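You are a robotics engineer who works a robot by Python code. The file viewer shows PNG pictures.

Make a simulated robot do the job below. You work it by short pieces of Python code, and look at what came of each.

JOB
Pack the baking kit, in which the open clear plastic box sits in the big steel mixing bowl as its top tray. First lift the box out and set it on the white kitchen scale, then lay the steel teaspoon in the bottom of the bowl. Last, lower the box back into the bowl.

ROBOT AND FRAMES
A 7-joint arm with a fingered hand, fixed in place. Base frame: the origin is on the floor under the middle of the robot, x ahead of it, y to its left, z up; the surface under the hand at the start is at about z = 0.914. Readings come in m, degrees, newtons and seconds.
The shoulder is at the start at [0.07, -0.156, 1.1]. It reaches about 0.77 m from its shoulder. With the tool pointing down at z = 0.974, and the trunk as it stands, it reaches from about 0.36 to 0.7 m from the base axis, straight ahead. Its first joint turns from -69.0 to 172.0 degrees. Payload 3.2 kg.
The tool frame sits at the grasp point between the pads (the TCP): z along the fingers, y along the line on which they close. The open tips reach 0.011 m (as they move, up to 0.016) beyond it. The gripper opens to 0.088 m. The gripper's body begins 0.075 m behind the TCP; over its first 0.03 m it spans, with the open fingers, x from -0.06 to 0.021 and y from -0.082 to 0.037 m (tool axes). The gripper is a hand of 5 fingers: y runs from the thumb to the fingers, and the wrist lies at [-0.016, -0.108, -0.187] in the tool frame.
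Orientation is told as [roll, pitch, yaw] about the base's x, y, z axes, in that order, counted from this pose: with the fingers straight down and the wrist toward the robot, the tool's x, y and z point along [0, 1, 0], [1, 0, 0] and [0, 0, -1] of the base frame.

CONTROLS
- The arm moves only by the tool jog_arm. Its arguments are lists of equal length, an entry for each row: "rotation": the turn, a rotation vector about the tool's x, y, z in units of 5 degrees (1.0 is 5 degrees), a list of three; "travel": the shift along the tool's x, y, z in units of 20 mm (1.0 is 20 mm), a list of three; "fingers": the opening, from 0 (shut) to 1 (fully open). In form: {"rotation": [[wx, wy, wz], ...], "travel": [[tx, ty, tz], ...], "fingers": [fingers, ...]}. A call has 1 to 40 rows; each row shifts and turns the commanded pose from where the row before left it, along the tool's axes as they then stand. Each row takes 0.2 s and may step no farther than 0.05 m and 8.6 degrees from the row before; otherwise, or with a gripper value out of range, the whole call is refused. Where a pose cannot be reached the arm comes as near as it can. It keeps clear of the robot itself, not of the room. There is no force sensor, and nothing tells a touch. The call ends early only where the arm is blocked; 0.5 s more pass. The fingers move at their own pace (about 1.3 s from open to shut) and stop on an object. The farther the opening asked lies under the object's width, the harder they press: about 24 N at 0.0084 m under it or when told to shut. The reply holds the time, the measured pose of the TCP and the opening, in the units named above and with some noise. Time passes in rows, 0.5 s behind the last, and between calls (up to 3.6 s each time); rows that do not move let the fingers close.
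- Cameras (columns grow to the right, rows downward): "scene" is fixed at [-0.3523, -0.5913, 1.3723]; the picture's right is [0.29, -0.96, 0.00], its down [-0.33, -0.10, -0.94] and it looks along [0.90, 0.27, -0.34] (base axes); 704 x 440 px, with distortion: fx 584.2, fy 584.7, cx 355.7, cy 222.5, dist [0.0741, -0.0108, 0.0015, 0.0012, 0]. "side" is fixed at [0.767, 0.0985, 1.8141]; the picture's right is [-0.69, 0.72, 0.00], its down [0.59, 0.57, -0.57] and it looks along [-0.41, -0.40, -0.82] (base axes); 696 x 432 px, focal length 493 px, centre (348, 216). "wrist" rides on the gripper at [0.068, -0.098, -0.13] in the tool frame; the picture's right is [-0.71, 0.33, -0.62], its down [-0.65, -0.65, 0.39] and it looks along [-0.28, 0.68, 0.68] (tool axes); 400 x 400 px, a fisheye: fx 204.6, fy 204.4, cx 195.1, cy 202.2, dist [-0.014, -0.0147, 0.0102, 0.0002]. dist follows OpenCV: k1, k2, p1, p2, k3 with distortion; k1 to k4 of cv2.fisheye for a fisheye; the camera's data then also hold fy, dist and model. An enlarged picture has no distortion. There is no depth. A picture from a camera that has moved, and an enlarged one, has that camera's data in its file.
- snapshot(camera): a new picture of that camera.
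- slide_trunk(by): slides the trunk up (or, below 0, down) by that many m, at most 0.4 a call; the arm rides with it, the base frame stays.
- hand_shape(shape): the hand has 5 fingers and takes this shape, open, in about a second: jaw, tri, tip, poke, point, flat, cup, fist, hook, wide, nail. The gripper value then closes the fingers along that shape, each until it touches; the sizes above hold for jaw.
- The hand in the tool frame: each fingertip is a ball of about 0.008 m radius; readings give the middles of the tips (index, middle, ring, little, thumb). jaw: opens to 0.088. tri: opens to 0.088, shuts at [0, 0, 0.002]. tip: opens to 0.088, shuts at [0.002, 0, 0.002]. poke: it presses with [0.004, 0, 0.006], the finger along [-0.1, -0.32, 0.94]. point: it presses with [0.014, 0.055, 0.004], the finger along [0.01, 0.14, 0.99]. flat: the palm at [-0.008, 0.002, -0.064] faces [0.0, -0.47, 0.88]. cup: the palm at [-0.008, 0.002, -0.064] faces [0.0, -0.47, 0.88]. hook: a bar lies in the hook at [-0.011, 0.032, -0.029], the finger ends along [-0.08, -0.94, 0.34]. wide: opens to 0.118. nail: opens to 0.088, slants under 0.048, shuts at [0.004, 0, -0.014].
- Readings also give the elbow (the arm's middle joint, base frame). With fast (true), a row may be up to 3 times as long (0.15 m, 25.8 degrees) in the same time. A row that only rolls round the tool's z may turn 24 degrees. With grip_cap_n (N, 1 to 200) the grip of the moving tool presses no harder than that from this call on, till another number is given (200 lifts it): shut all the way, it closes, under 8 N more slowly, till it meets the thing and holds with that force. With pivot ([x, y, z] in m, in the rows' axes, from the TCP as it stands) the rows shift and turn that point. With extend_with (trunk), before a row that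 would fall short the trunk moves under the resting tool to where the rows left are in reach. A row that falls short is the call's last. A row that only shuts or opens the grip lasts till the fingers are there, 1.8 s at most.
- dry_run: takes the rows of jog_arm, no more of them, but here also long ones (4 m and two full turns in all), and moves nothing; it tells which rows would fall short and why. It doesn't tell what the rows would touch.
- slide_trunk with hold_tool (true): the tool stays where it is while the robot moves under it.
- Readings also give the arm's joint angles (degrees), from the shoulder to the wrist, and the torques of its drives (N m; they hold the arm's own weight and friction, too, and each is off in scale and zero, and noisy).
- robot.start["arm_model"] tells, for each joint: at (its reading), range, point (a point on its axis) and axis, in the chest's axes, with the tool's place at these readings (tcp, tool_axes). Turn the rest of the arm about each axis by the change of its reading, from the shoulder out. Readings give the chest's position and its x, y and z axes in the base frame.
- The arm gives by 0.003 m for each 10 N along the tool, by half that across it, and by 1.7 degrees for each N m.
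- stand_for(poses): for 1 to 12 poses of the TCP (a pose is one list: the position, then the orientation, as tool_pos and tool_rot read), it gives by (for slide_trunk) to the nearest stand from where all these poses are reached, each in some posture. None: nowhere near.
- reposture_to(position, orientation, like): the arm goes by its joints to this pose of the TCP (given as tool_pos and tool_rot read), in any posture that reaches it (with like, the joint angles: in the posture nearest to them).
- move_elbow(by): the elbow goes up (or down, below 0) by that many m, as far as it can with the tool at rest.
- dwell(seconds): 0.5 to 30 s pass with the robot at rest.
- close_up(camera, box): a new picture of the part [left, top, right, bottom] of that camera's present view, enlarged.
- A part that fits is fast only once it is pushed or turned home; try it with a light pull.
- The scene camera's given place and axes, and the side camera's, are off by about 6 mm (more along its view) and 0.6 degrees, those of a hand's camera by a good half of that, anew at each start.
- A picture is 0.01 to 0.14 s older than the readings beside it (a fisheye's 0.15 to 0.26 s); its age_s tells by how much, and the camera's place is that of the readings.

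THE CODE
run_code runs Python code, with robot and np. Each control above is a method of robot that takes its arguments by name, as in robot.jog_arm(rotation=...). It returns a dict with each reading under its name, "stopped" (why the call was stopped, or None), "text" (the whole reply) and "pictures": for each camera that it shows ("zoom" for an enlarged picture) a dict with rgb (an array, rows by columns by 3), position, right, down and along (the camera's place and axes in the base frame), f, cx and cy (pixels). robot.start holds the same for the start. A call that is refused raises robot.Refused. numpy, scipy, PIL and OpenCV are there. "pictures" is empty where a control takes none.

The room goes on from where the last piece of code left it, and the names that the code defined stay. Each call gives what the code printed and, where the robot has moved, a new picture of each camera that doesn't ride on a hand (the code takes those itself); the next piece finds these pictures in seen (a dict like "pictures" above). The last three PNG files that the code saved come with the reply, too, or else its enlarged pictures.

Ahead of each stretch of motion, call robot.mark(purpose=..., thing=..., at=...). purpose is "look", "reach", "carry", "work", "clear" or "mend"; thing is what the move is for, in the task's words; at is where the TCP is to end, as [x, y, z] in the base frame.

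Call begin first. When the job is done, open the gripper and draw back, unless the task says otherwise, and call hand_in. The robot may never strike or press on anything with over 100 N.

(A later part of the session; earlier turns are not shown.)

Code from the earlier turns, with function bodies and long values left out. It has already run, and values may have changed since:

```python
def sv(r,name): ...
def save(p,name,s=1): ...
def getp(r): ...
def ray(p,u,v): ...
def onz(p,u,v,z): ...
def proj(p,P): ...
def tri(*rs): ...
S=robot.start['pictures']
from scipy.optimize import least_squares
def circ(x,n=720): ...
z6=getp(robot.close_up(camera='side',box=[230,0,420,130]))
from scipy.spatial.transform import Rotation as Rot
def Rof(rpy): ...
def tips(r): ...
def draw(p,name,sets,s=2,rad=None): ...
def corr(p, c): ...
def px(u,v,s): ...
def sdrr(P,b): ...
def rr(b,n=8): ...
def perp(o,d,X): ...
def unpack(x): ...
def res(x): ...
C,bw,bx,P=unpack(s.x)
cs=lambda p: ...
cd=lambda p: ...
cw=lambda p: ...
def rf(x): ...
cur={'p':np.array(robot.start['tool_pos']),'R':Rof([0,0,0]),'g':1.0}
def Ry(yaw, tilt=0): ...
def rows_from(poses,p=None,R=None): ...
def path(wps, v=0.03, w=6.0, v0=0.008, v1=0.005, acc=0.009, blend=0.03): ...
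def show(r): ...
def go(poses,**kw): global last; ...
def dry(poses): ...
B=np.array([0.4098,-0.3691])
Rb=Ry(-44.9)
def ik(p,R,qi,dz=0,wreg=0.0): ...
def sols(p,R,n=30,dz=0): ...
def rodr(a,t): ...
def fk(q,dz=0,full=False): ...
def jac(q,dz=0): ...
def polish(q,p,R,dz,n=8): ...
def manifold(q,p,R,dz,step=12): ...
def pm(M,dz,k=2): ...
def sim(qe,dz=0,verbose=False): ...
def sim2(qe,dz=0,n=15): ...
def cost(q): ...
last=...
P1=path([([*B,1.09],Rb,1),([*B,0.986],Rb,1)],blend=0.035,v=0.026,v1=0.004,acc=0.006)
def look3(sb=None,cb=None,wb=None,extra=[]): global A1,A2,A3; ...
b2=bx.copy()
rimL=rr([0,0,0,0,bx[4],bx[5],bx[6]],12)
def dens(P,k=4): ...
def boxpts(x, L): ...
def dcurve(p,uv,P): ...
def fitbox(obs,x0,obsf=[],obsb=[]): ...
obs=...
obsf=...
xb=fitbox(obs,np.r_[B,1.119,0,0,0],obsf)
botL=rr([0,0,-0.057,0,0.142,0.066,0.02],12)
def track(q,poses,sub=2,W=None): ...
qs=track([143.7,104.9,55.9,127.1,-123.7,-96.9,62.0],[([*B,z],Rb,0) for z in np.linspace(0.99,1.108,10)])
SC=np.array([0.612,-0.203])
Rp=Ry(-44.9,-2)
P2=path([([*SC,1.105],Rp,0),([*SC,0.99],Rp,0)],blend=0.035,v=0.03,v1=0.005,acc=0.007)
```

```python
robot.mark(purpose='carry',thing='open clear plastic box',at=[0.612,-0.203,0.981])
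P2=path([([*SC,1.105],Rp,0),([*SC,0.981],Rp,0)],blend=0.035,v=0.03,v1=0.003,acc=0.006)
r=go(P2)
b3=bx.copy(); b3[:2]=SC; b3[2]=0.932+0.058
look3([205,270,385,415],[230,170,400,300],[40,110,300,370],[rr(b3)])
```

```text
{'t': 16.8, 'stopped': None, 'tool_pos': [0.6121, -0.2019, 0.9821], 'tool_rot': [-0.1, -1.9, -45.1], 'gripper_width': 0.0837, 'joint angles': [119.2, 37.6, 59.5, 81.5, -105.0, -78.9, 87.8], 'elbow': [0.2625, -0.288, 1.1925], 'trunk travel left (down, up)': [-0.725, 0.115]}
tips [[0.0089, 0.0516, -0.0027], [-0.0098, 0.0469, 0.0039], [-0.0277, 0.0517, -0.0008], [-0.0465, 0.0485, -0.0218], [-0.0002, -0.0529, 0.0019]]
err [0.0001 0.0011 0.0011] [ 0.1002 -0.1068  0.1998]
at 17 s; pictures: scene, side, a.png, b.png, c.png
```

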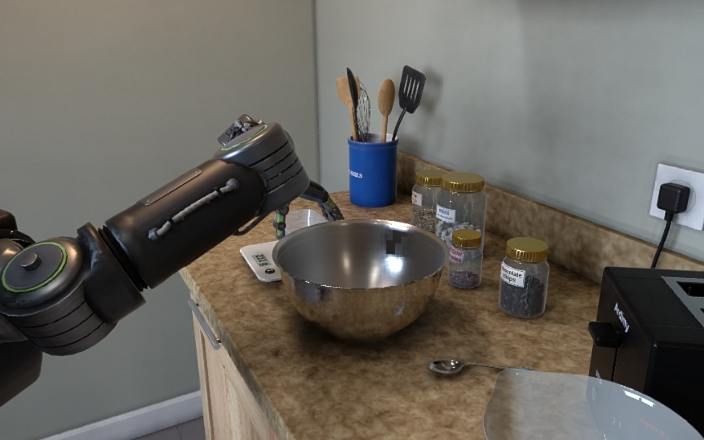

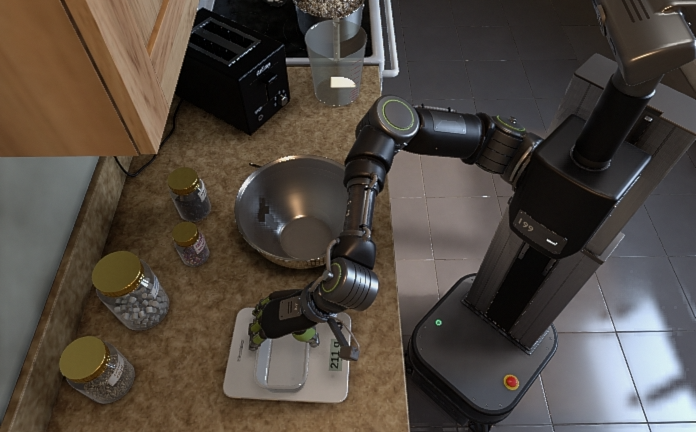

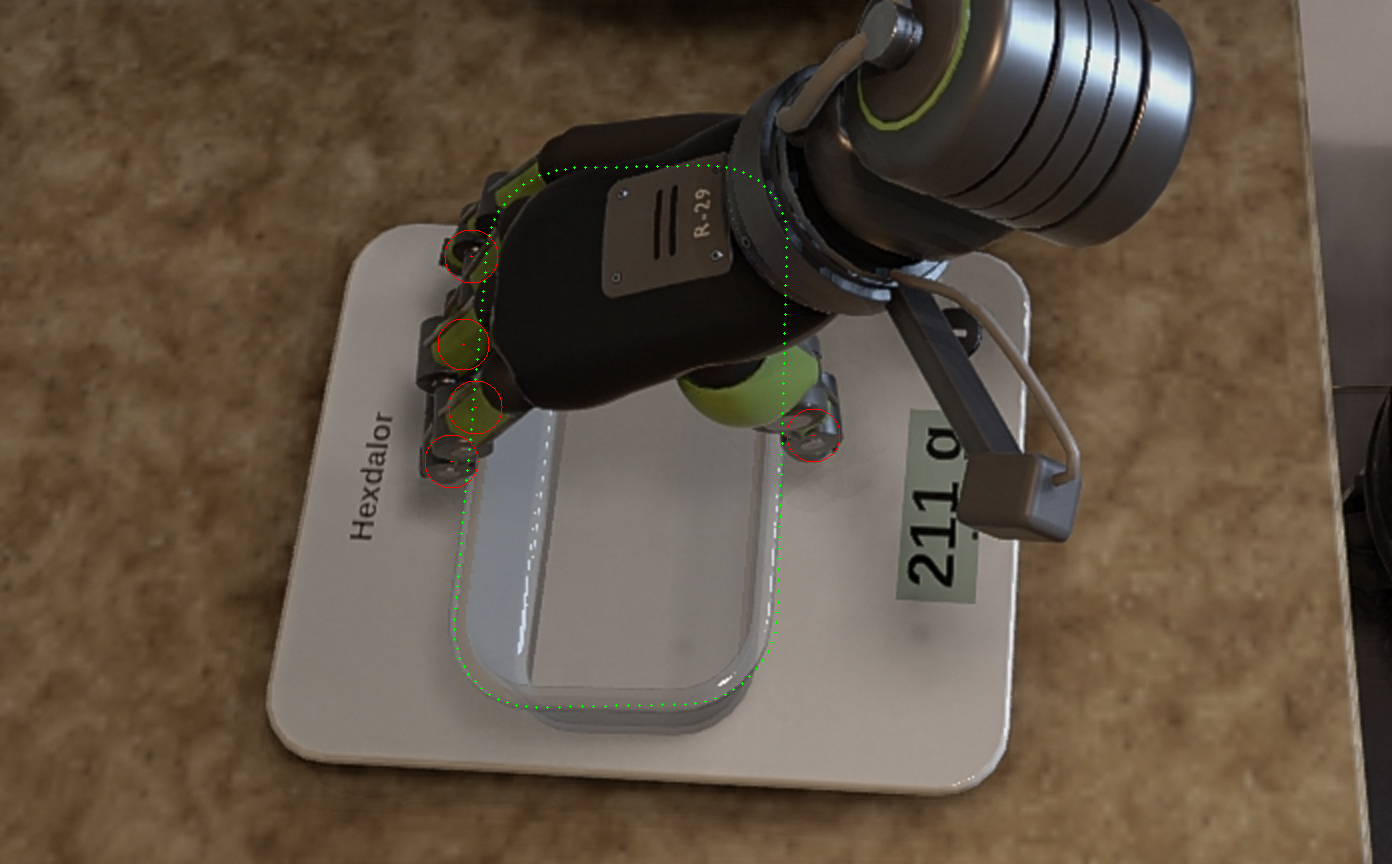

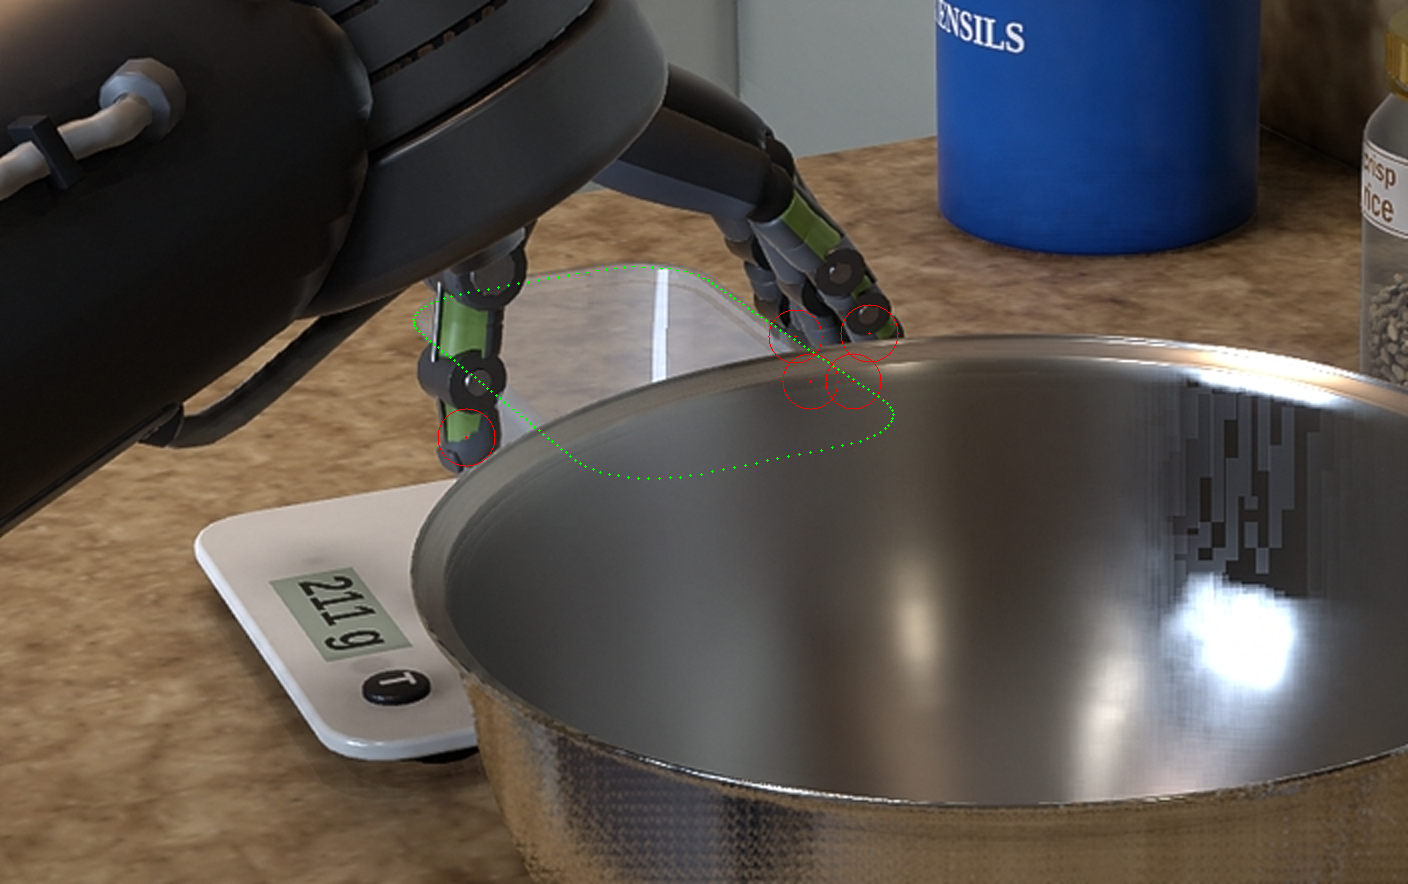

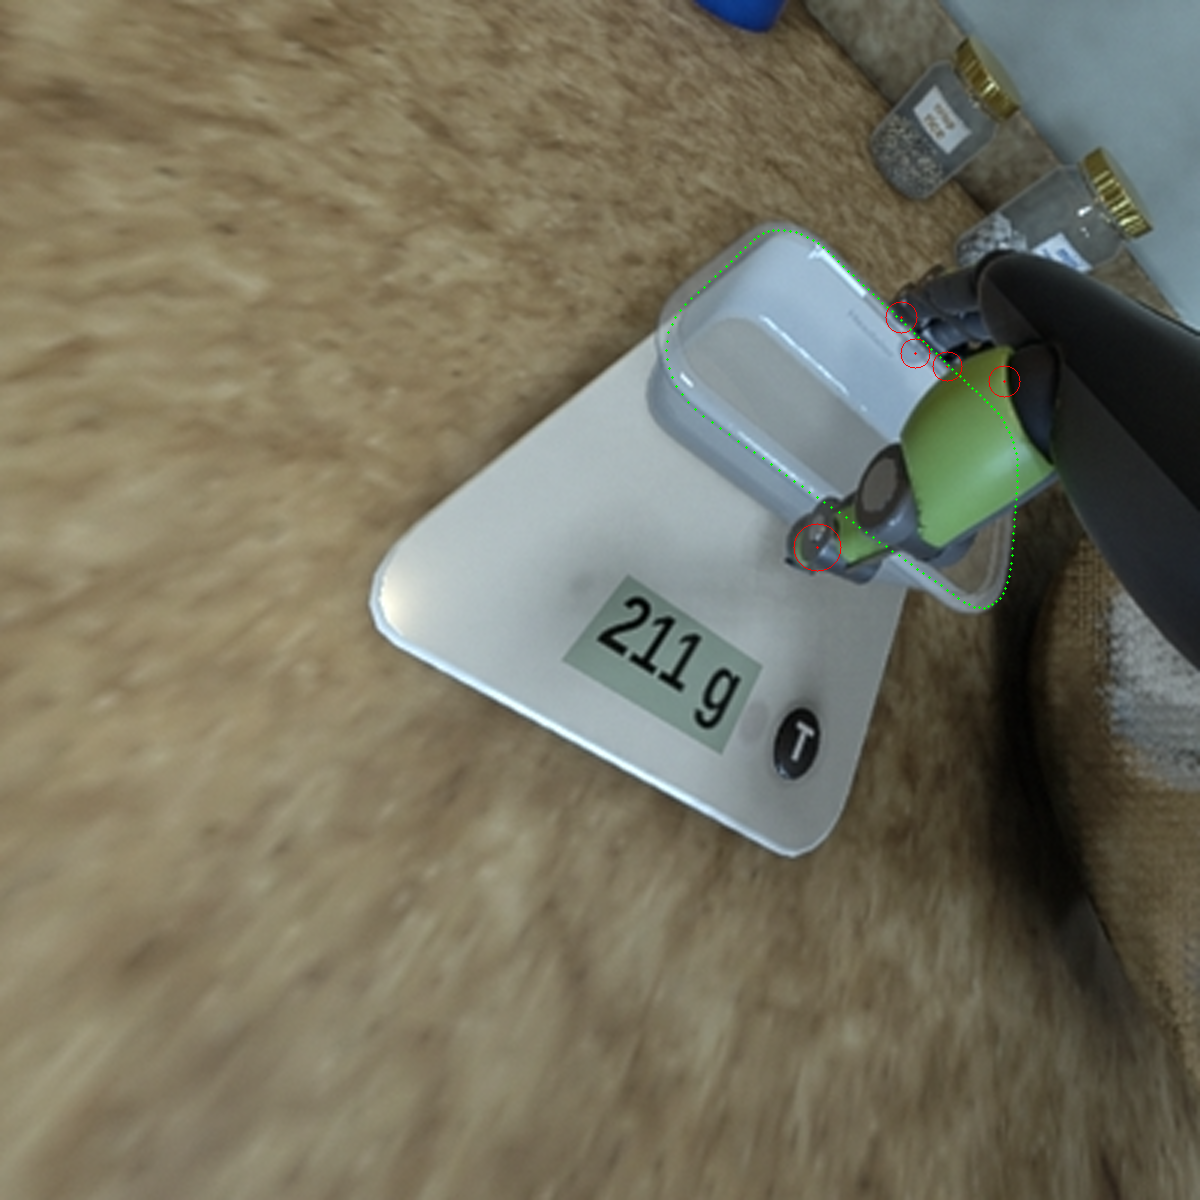

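```python
s1=getp(robot.close_up(camera='scene',box=[415,335,532,400])); save(s1,'a.png',2)
s2_=getp(robot.close_up(camera='side',box=[205,110,321,182])); save(s2_,'b.png',2)
SP=np.array([0.337,-0.553]); Rs=Ry(17)
cur['g']=1.0
P3=path([([*SC,1.09],Rb,1),([*SP,1.09],Rs,1),([*SP,0.91],Rs,1)],blend=0.04,v=0.038,v1=0.008)
cur['g']=0.0
for p_,q in zip(P3,track(last['joint angles'],P3)): print(p_[0],q.round(),fk(q,0,True)[2][3].round(3),fk(q,0,True)[2][5].round(3))
print(onz(cd(z6),*px(320,565,2),1.03),tri(ray(cd(z6),*px(322,545,2)),ray(cs(S['scene']),591,326)))
```

```text
[ 0.612  -0.203   0.9889] [ 120.   38.   60.   81. -104.  -79.   87.] [ 0.26  -0.29   1.193] [ 0.52  -0.134  1.172]
[ 0.612  -0.203   1.0057] [ 121.   37.   61.   80. -103.  -81.   85.] [ 0.258 -0.288  1.198] [ 0.521 -0.135  1.19 ]
[ 0.612  -0.203   1.0315] [ 123.   37.   62.   77. -101.  -83.   81.] [ 0.257 -0.284  1.205] [ 0.522 -0.136  1.216]
[ 0.6108 -0.2045  1.0642] [125.  35.  64.  73. -99. -86.  77.] [ 0.255 -0.28   1.214] [ 0.522 -0.139  1.25 ]
[ 0.6006 -0.2175  1.0852] [128.  39.  65.  75. -98. -87.  73.] [ 0.243 -0.292  1.219] [ 0.51  -0.157  1.272]
[ 0.5803 -0.2433  1.09  ] [131.  47.  64.  82. -98. -85.  67.] [ 0.219 -0.322  1.214] [ 0.485 -0.19   1.277]
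[ 0.5571 -0.2729  1.09  ] [134.  57.  64.  90. -99. -84.  60.] [ 0.19  -0.351  1.2  ] [ 0.457 -0.229  1.277]
[ 0.5339 -0.3024  1.09  ] [ 137.   66.   64.   95. -100.  -84.   52.] [ 0.162 -0.374  1.182] [ 0.431 -0.267  1.277]
[ 0.5106 -0.332   1.09  ] [ 140.   75.   64.   98. -100.  -84.   41.] [ 0.136 -0.39   1.161] [ 0.405 -0.306  1.277]
[ 0.4874 -0.3616  1.09  ] [143.  82.  65.  99. -99. -84.  30.] [ 0.114 -0.4    1.139] [ 0.379 -0.346  1.277]
[ 0.4642 -0.3911  1.09  ] [145.  89.  67.  98. -97. -86.  19.] [ 0.097 -0.405  1.118] [ 0.355 -0.385  1.277]
[ 0.441  -0.4207  1.09  ] [147.  94.  68.  95. -95. -88.   7.] [ 0.084 -0.406  1.102] [ 0.332 -0.425  1.277]
[ 0.4177 -0.4503  1.09  ] [148.  97.  70.  91. -93. -92.  -5.] [ 0.076 -0.407  1.091] [ 0.31  -0.464  1.277]
[ 0.3945 -0.4798  1.09  ] [150.  98.  72.  85. -91. -95. -16.] [ 0.072 -0.406  1.087] [ 0.288 -0.504  1.277]
[ 0.3713 -0.5094  1.09  ] [151.  98.  74.  77. -90. -99. -28.] [ 0.072 -0.406  1.088] [ 0.268 -0.543  1.277]
[ 0.3502 -0.5362  1.0865] [ 152.   97.   75.   68.  -89. -103.  -39.] [ 0.075 -0.407  1.094] [ 0.25  -0.578  1.273]
[ 0.3388 -0.5507  1.0673] [ 151.   98.   75.   64.  -89. -103.  -46.] [ 0.072 -0.406  1.088] [ 0.24  -0.597  1.254]
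[ 0.337  -0.553   1.0327] [ 150.  103.   73.   68.  -89. -100.  -48.] [ 0.062 -0.405  1.069] [ 0.239 -0.6    1.219]
[ 0.337  -0.553   0.9951] [149. 108.  70.  71. -89. -96. -49.] [ 0.051 -0.401  1.05 ] [ 0.239 -0.6    1.182]
[ 0.337  -0.553   0.9605] [148. 112.  67.  73. -89. -92. -51.] [ 0.042 -0.397  1.035] [ 0.239 -0.6    1.147]
[ 0.337  -0.553   0.9347] [148. 114.  65.  74. -89. -89. -52.] [ 0.037 -0.394  1.026] [ 0.239 -0.6    1.122]
[ 0.337  -0.553   0.9179] [148. 116.  63.  74. -89. -87. -53.] [ 0.034 -0.391  1.021] [ 0.239 -0.6    1.105]
[ 0.337 -0.553  0.91 ] [147. 116.  62.  74. -89. -86. -54.] [ 0.033 -0.39   1.018] [ 0.239 -0.6    1.097]
[ 0.2165 -0.6933  1.03  ] (array([ 0.2307, -0.6696,  1.0606]), [0.0003, 0.0003])
at 17 s; pictures: a.png, b.png
```

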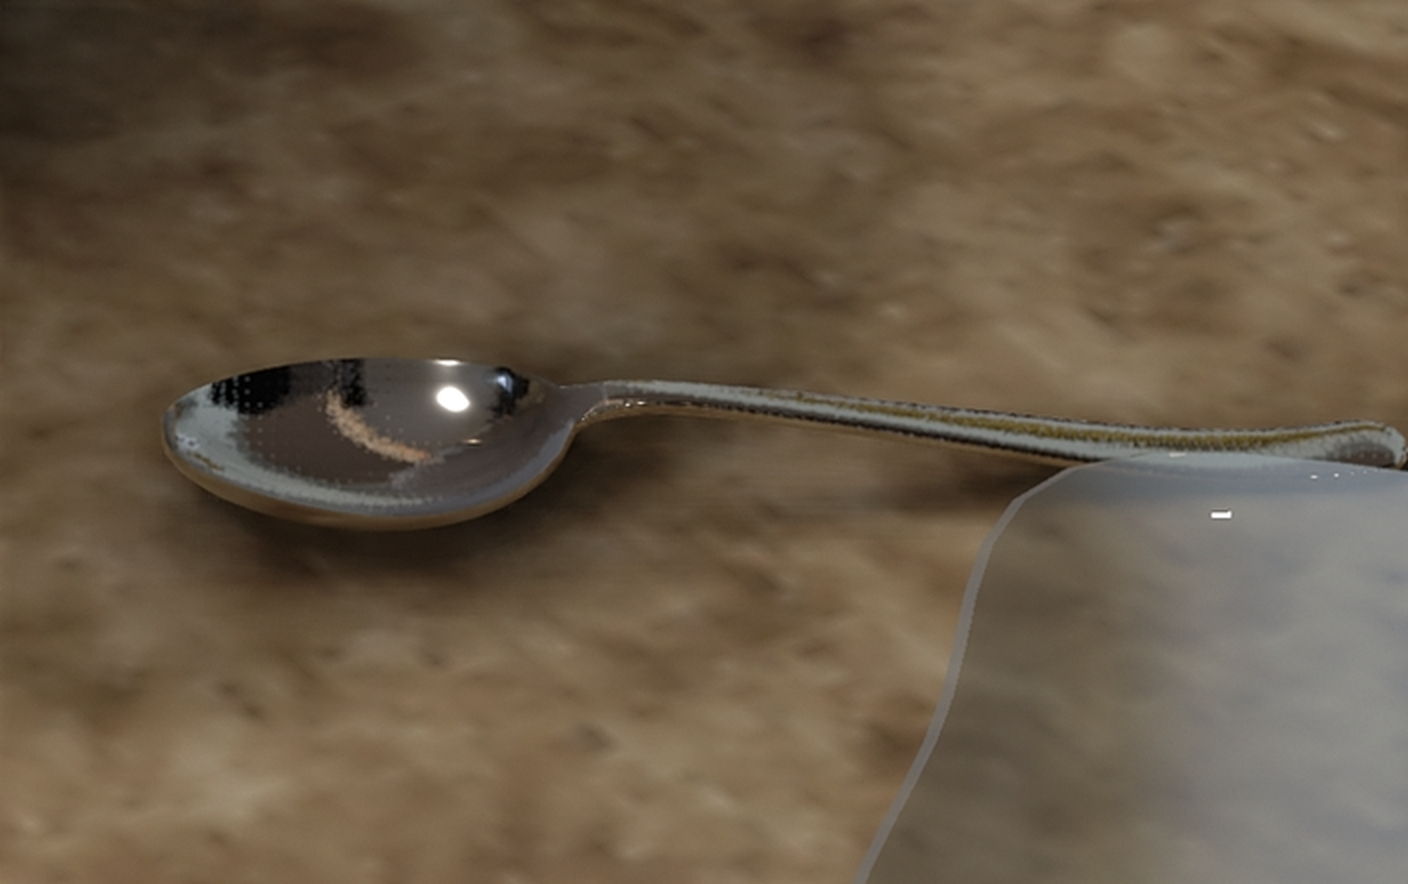

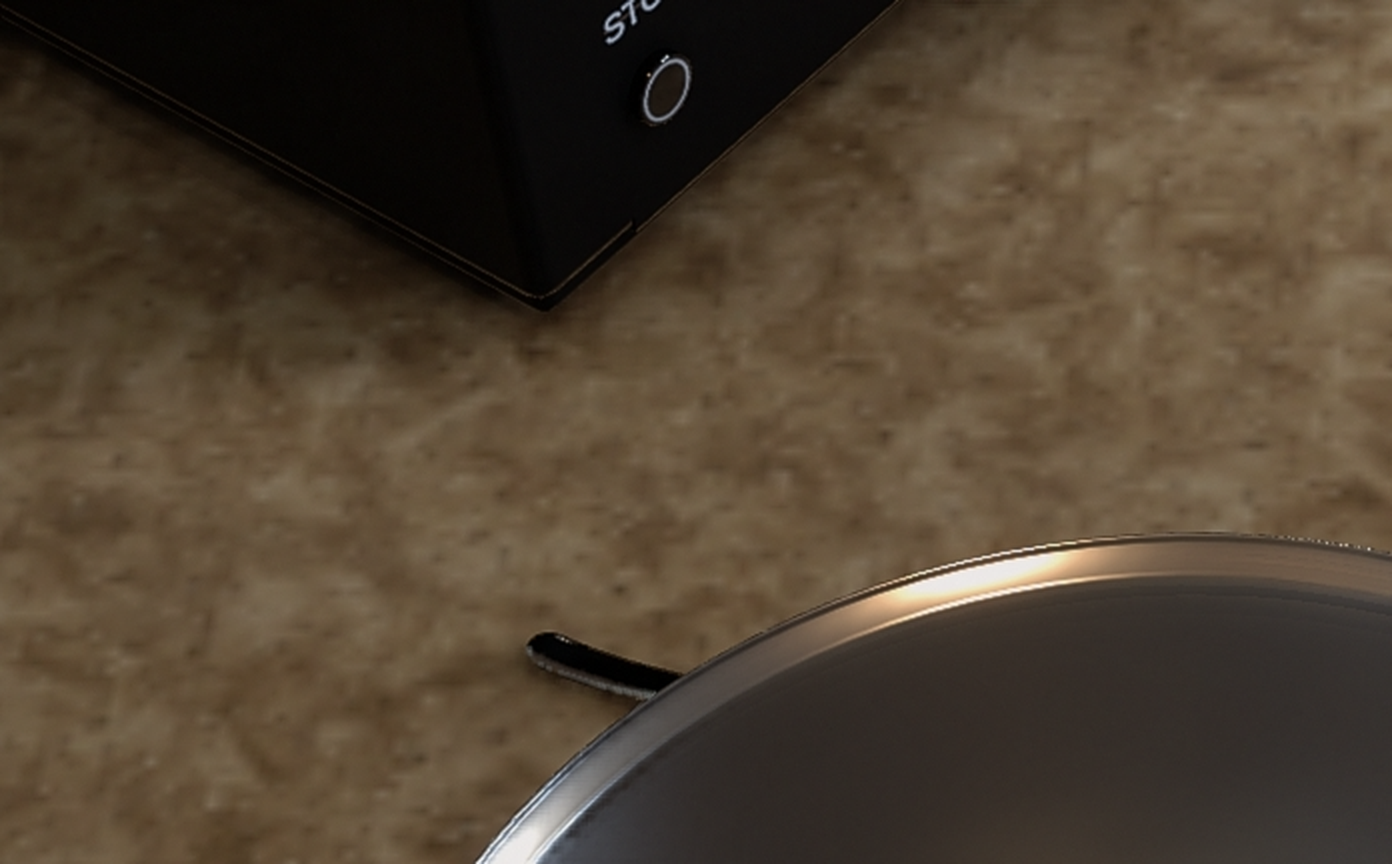

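```python
t1=getp(robot.close_up(camera='scene',box=[560,255,690,375]))
t2=getp(robot.close_up(camera='side',box=[225,25,341,125]))
def bright(p,g=0.55):
    q=dict(p); q['rgb']=(255*(p['rgb']/255.)**g).astype(np.uint8); return q
save(bright(t1),'a.png',2); save(bright(t2),'b.png',2)
def wristpts(q,dz=0,hl=0.045,rad=0.042):
    p,R,P,A=fk(q,dz,True); c=P[5]+A[5]*((p+R@np.array([-0.016,-0.108,-0.187])-P[5])@A[5]); a=A[5]; u=A[4]; v=np.cross(a,u)
    t=np.linspace(0,2*np.pi,40); ring=np.outer(np.cos(t),u)+np.outer(np.sin(t),v)
    return np.concatenate([c+a*h+rad*ring for h in (-hl,0,hl)])
t3=getp(robot.close_up(camera='side',box=[290,220,410,350])); draw(cd(t3),'c.png',[wristpts(np.array(last['joint angles']))])
```

```text
at 17 s; pictures: a.png, b.png, c.png
```

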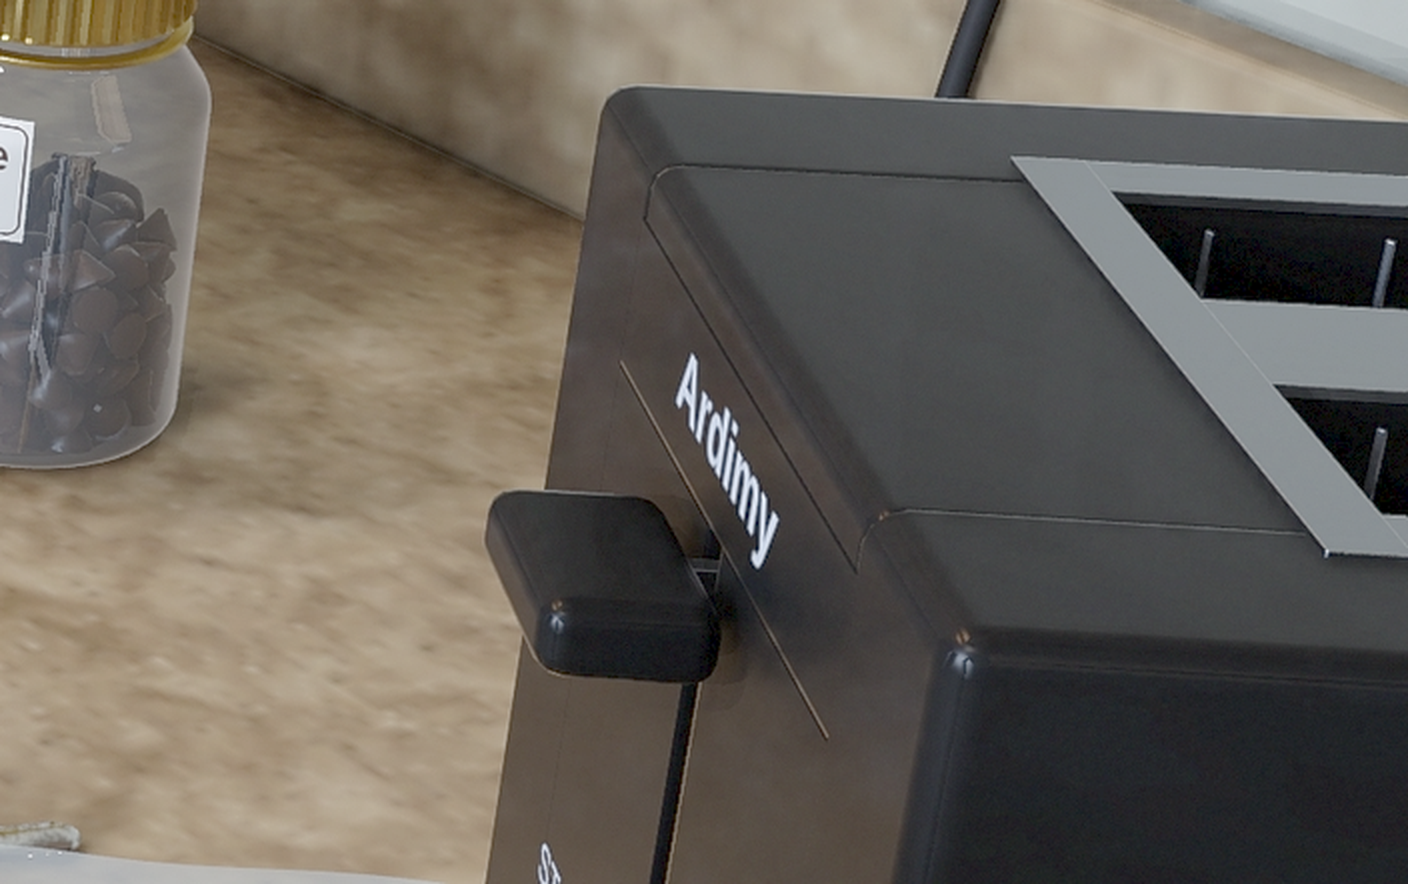

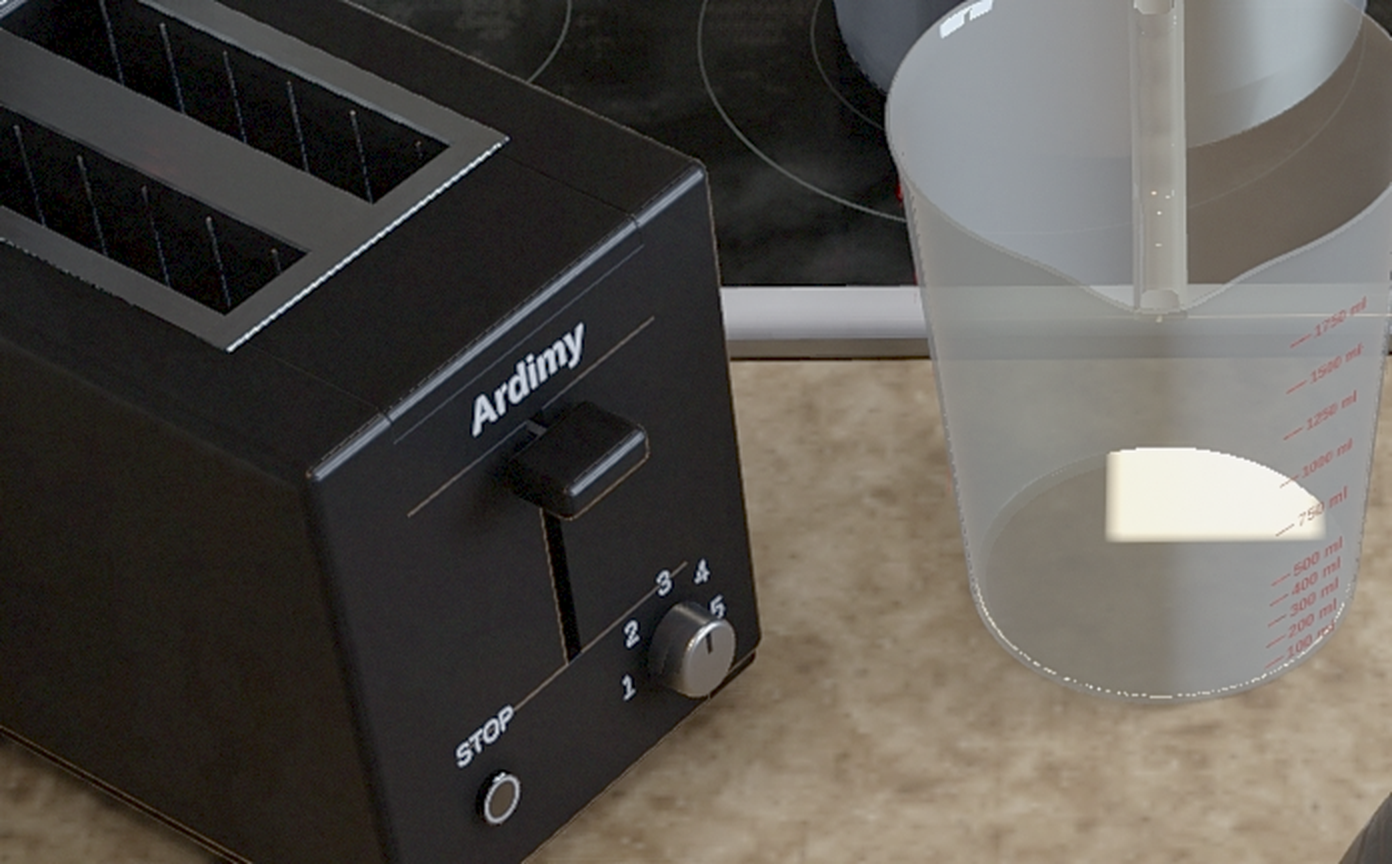

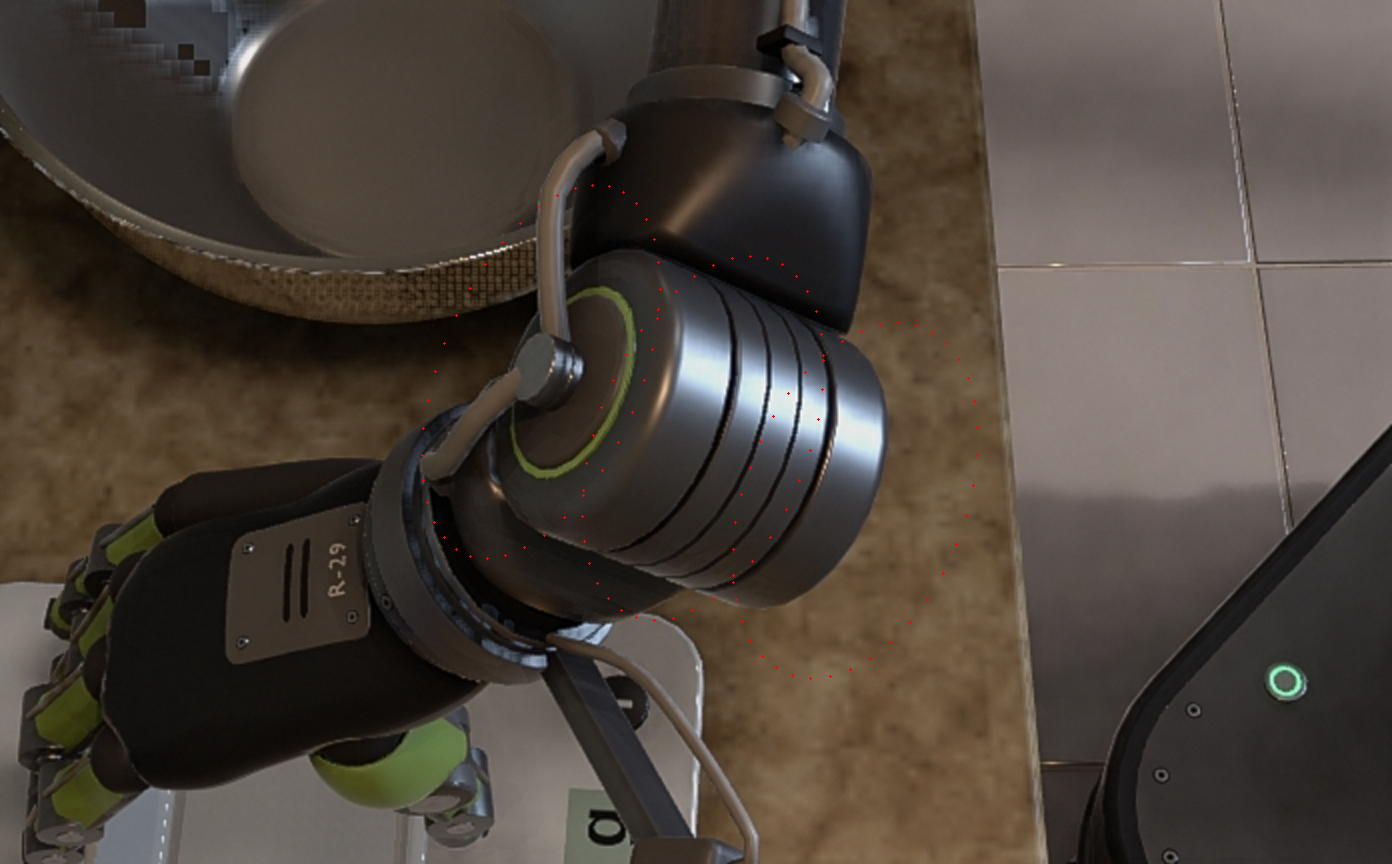

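```python
LA=tri(ray(cs(t1),*px(497,497,2)),ray(cd(t2),*px(568,490,2))); LB=tri(ray(cs(t1),*px(553,612,2)),ray(cd(t2),*px(640,432,2)))
TA_=tri(ray(cs(t1),*px(615,95,2)),ray(cd(t2),*px(313,475,2))); TB_=tri(ray(cs(t1),*px(960,652,2)),ray(cd(t2),*px(700,170,2)))
print(LA,LB,TA_,TB_,sep='\n')
lever=np.concatenate([np.linspace(LA[0],LB[0],10),np.linspace(LA[0],LB[0],10)-[0,0,0.01]]); edge=np.linspace(TA_[0],TB_[0],30)
for yaw,ty in ((17,0),(12,0),(8,0),(14,-5),(14,5)):
    R=Ry(yaw)@Rot.from_rotvec([0,np.radians(ty),0]).as_matrix()
    q,e=polish(np.array([147,116,62,74,-89,-86,-54.]),np.array([*SP,0.908]),R,0,20)
    W=wristpts(q,0,0.036,0.038); c=np.array([*SP,0.908])+R@np.array([-0.016,-0.108,-0.187])
    print(yaw,ty,c,'lever',np.linalg.norm(W[:,None]-lever,axis=2).min().round(3),'top edge',np.linalg.norm(W[:,None]-edge,axis=2).min().round(3))
```

```text
(array([ 0.233 , -0.668 ,  1.0634]), [0.0004, 0.0004])
(array([ 0.2032, -0.6731,  1.0629]), [0.0002, 0.0002])
(array([ 0.2995, -0.6843,  1.0983]), [0.0001, 0.0001])
(array([ 0.1444, -0.7092,  1.0977]), [0.0001, 0.0001])
17 0 [ 0.2384 -0.5999  1.095 ] lever 0.034 top edge 0.041
12 0 [ 0.2347 -0.5911  1.095 ] lever 0.039 top edge 0.05
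8 0 [ 0.2323 -0.5839  1.095 ] lever 0.044 top edge 0.057
14 -5 [ 0.2321 -0.5788  1.0957] lever 0.049 top edge 0.062
14 5 [ 0.24   -0.6104  1.0929] lever 0.027 top edge 0.031
at 17 s; pictures: none, as the robot has not moved
```

```python
robot.mark(purpose='clear',thing='open clear plastic box',at=[0.612,-0.203,1.06])
cur['g']=1.0
Rs=Ry(16)
P3=path([([*SC,1.095],Rb,1),([*SP,1.095],Rs,0.75),([*SP,1.0],Rs,0.75)],blend=0.04,v=0.038,v0=0.006,v1=0.008)
P3=[(a,b,1.0 if i<5 else g) for i,(a,b,g) in enumerate(P3)]
r=go([(cur['p'],cur['R'],1.0)])
assert r['gripper_width']>0.11
robot.mark(purpose='reach',thing='steel teaspoon',at=[0.337,-0.553,0.912])
r=go(P3)
if r['stopped'] is None:
    r=robot.hand_shape(shape='nail'); last=r; cur['g']=1.0; show(r)
look3([205,290,365,415],[400,250,600,420],[110,170,270,330],[rr(b3)])
```

```text
{'t': 18.1, 'stopped': None, 'tool_pos': [0.6124, -0.2015, 0.9811], 'tool_rot': [-0.2, -1.8, -45.1], 'gripper_width': 0.1171, 'joint angles': [119.2, 37.7, 59.5, 81.6, -104.9, -78.9, 87.8], 'elbow': [0.2625, -0.288, 1.1925], 'trunk travel left (down, up)': [-0.725, 0.115]}
tips [[0.0083, 0.0635, -0.0107], [-0.0098, 0.0659, -0.006], [-0.0287, 0.0677, -0.011], [-0.0477, 0.059, -0.0293], [0.0003, -0.0675, -0.0042]]
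err [0.0004 0.0015 0.0001] [ 0.2003 -0.2066  0.1995]
{'t': 22.7, 'stopped': None, 'tool_pos': [0.3368, -0.5524, 1.0009], 'tool_rot': [0.1, 0.0, 15.9], 'gripper_width': 0.0867, 'joint angles': [147.7, 108.1, 72.1, 72.4, -89.4, -96.2, -47.0], 'elbow': [0.0488, -0.4034, 1.05], 'trunk travel left (down, up)': [-0.725, 0.115]}
tips [[0.0088, 0.0461, -0.0003], [-0.0102, 0.0521, 0.0024], [-0.028, 0.0518, -0.0016], [-0.0456, 0.0472, -0.0208], [-0.0003, -0.0531, 0.0016]]
err [-0.0002  0.0006  0.0009] [-0.0001  0.1     0.1   ]
{'t': 23.6, 'stopped': None, 'tool_pos': [0.3369, -0.5524, 1.0013], 'tool_rot': [0.1, -0.1, 15.8], 'gripper_width': 0.0871, 'joint angles': [147.8, 108.1, 72.1, 72.3, -89.4, -96.2, -47.0], 'elbow': [0.0488, -0.4034, 1.05], 'trunk travel left (down, up)': [-0.725, 0.115]}
tips [[0.0017, 0.0496, -0.0018], [-0.0106, -0.0003, -0.037], [-0.0282, -0.0037, -0.0418], [-0.0425, -0.0062, -0.0471], [-0.0003, -0.0531, 0.0016]]
at 24 s; pictures: scene, side, a.png, b.png, c.png
```

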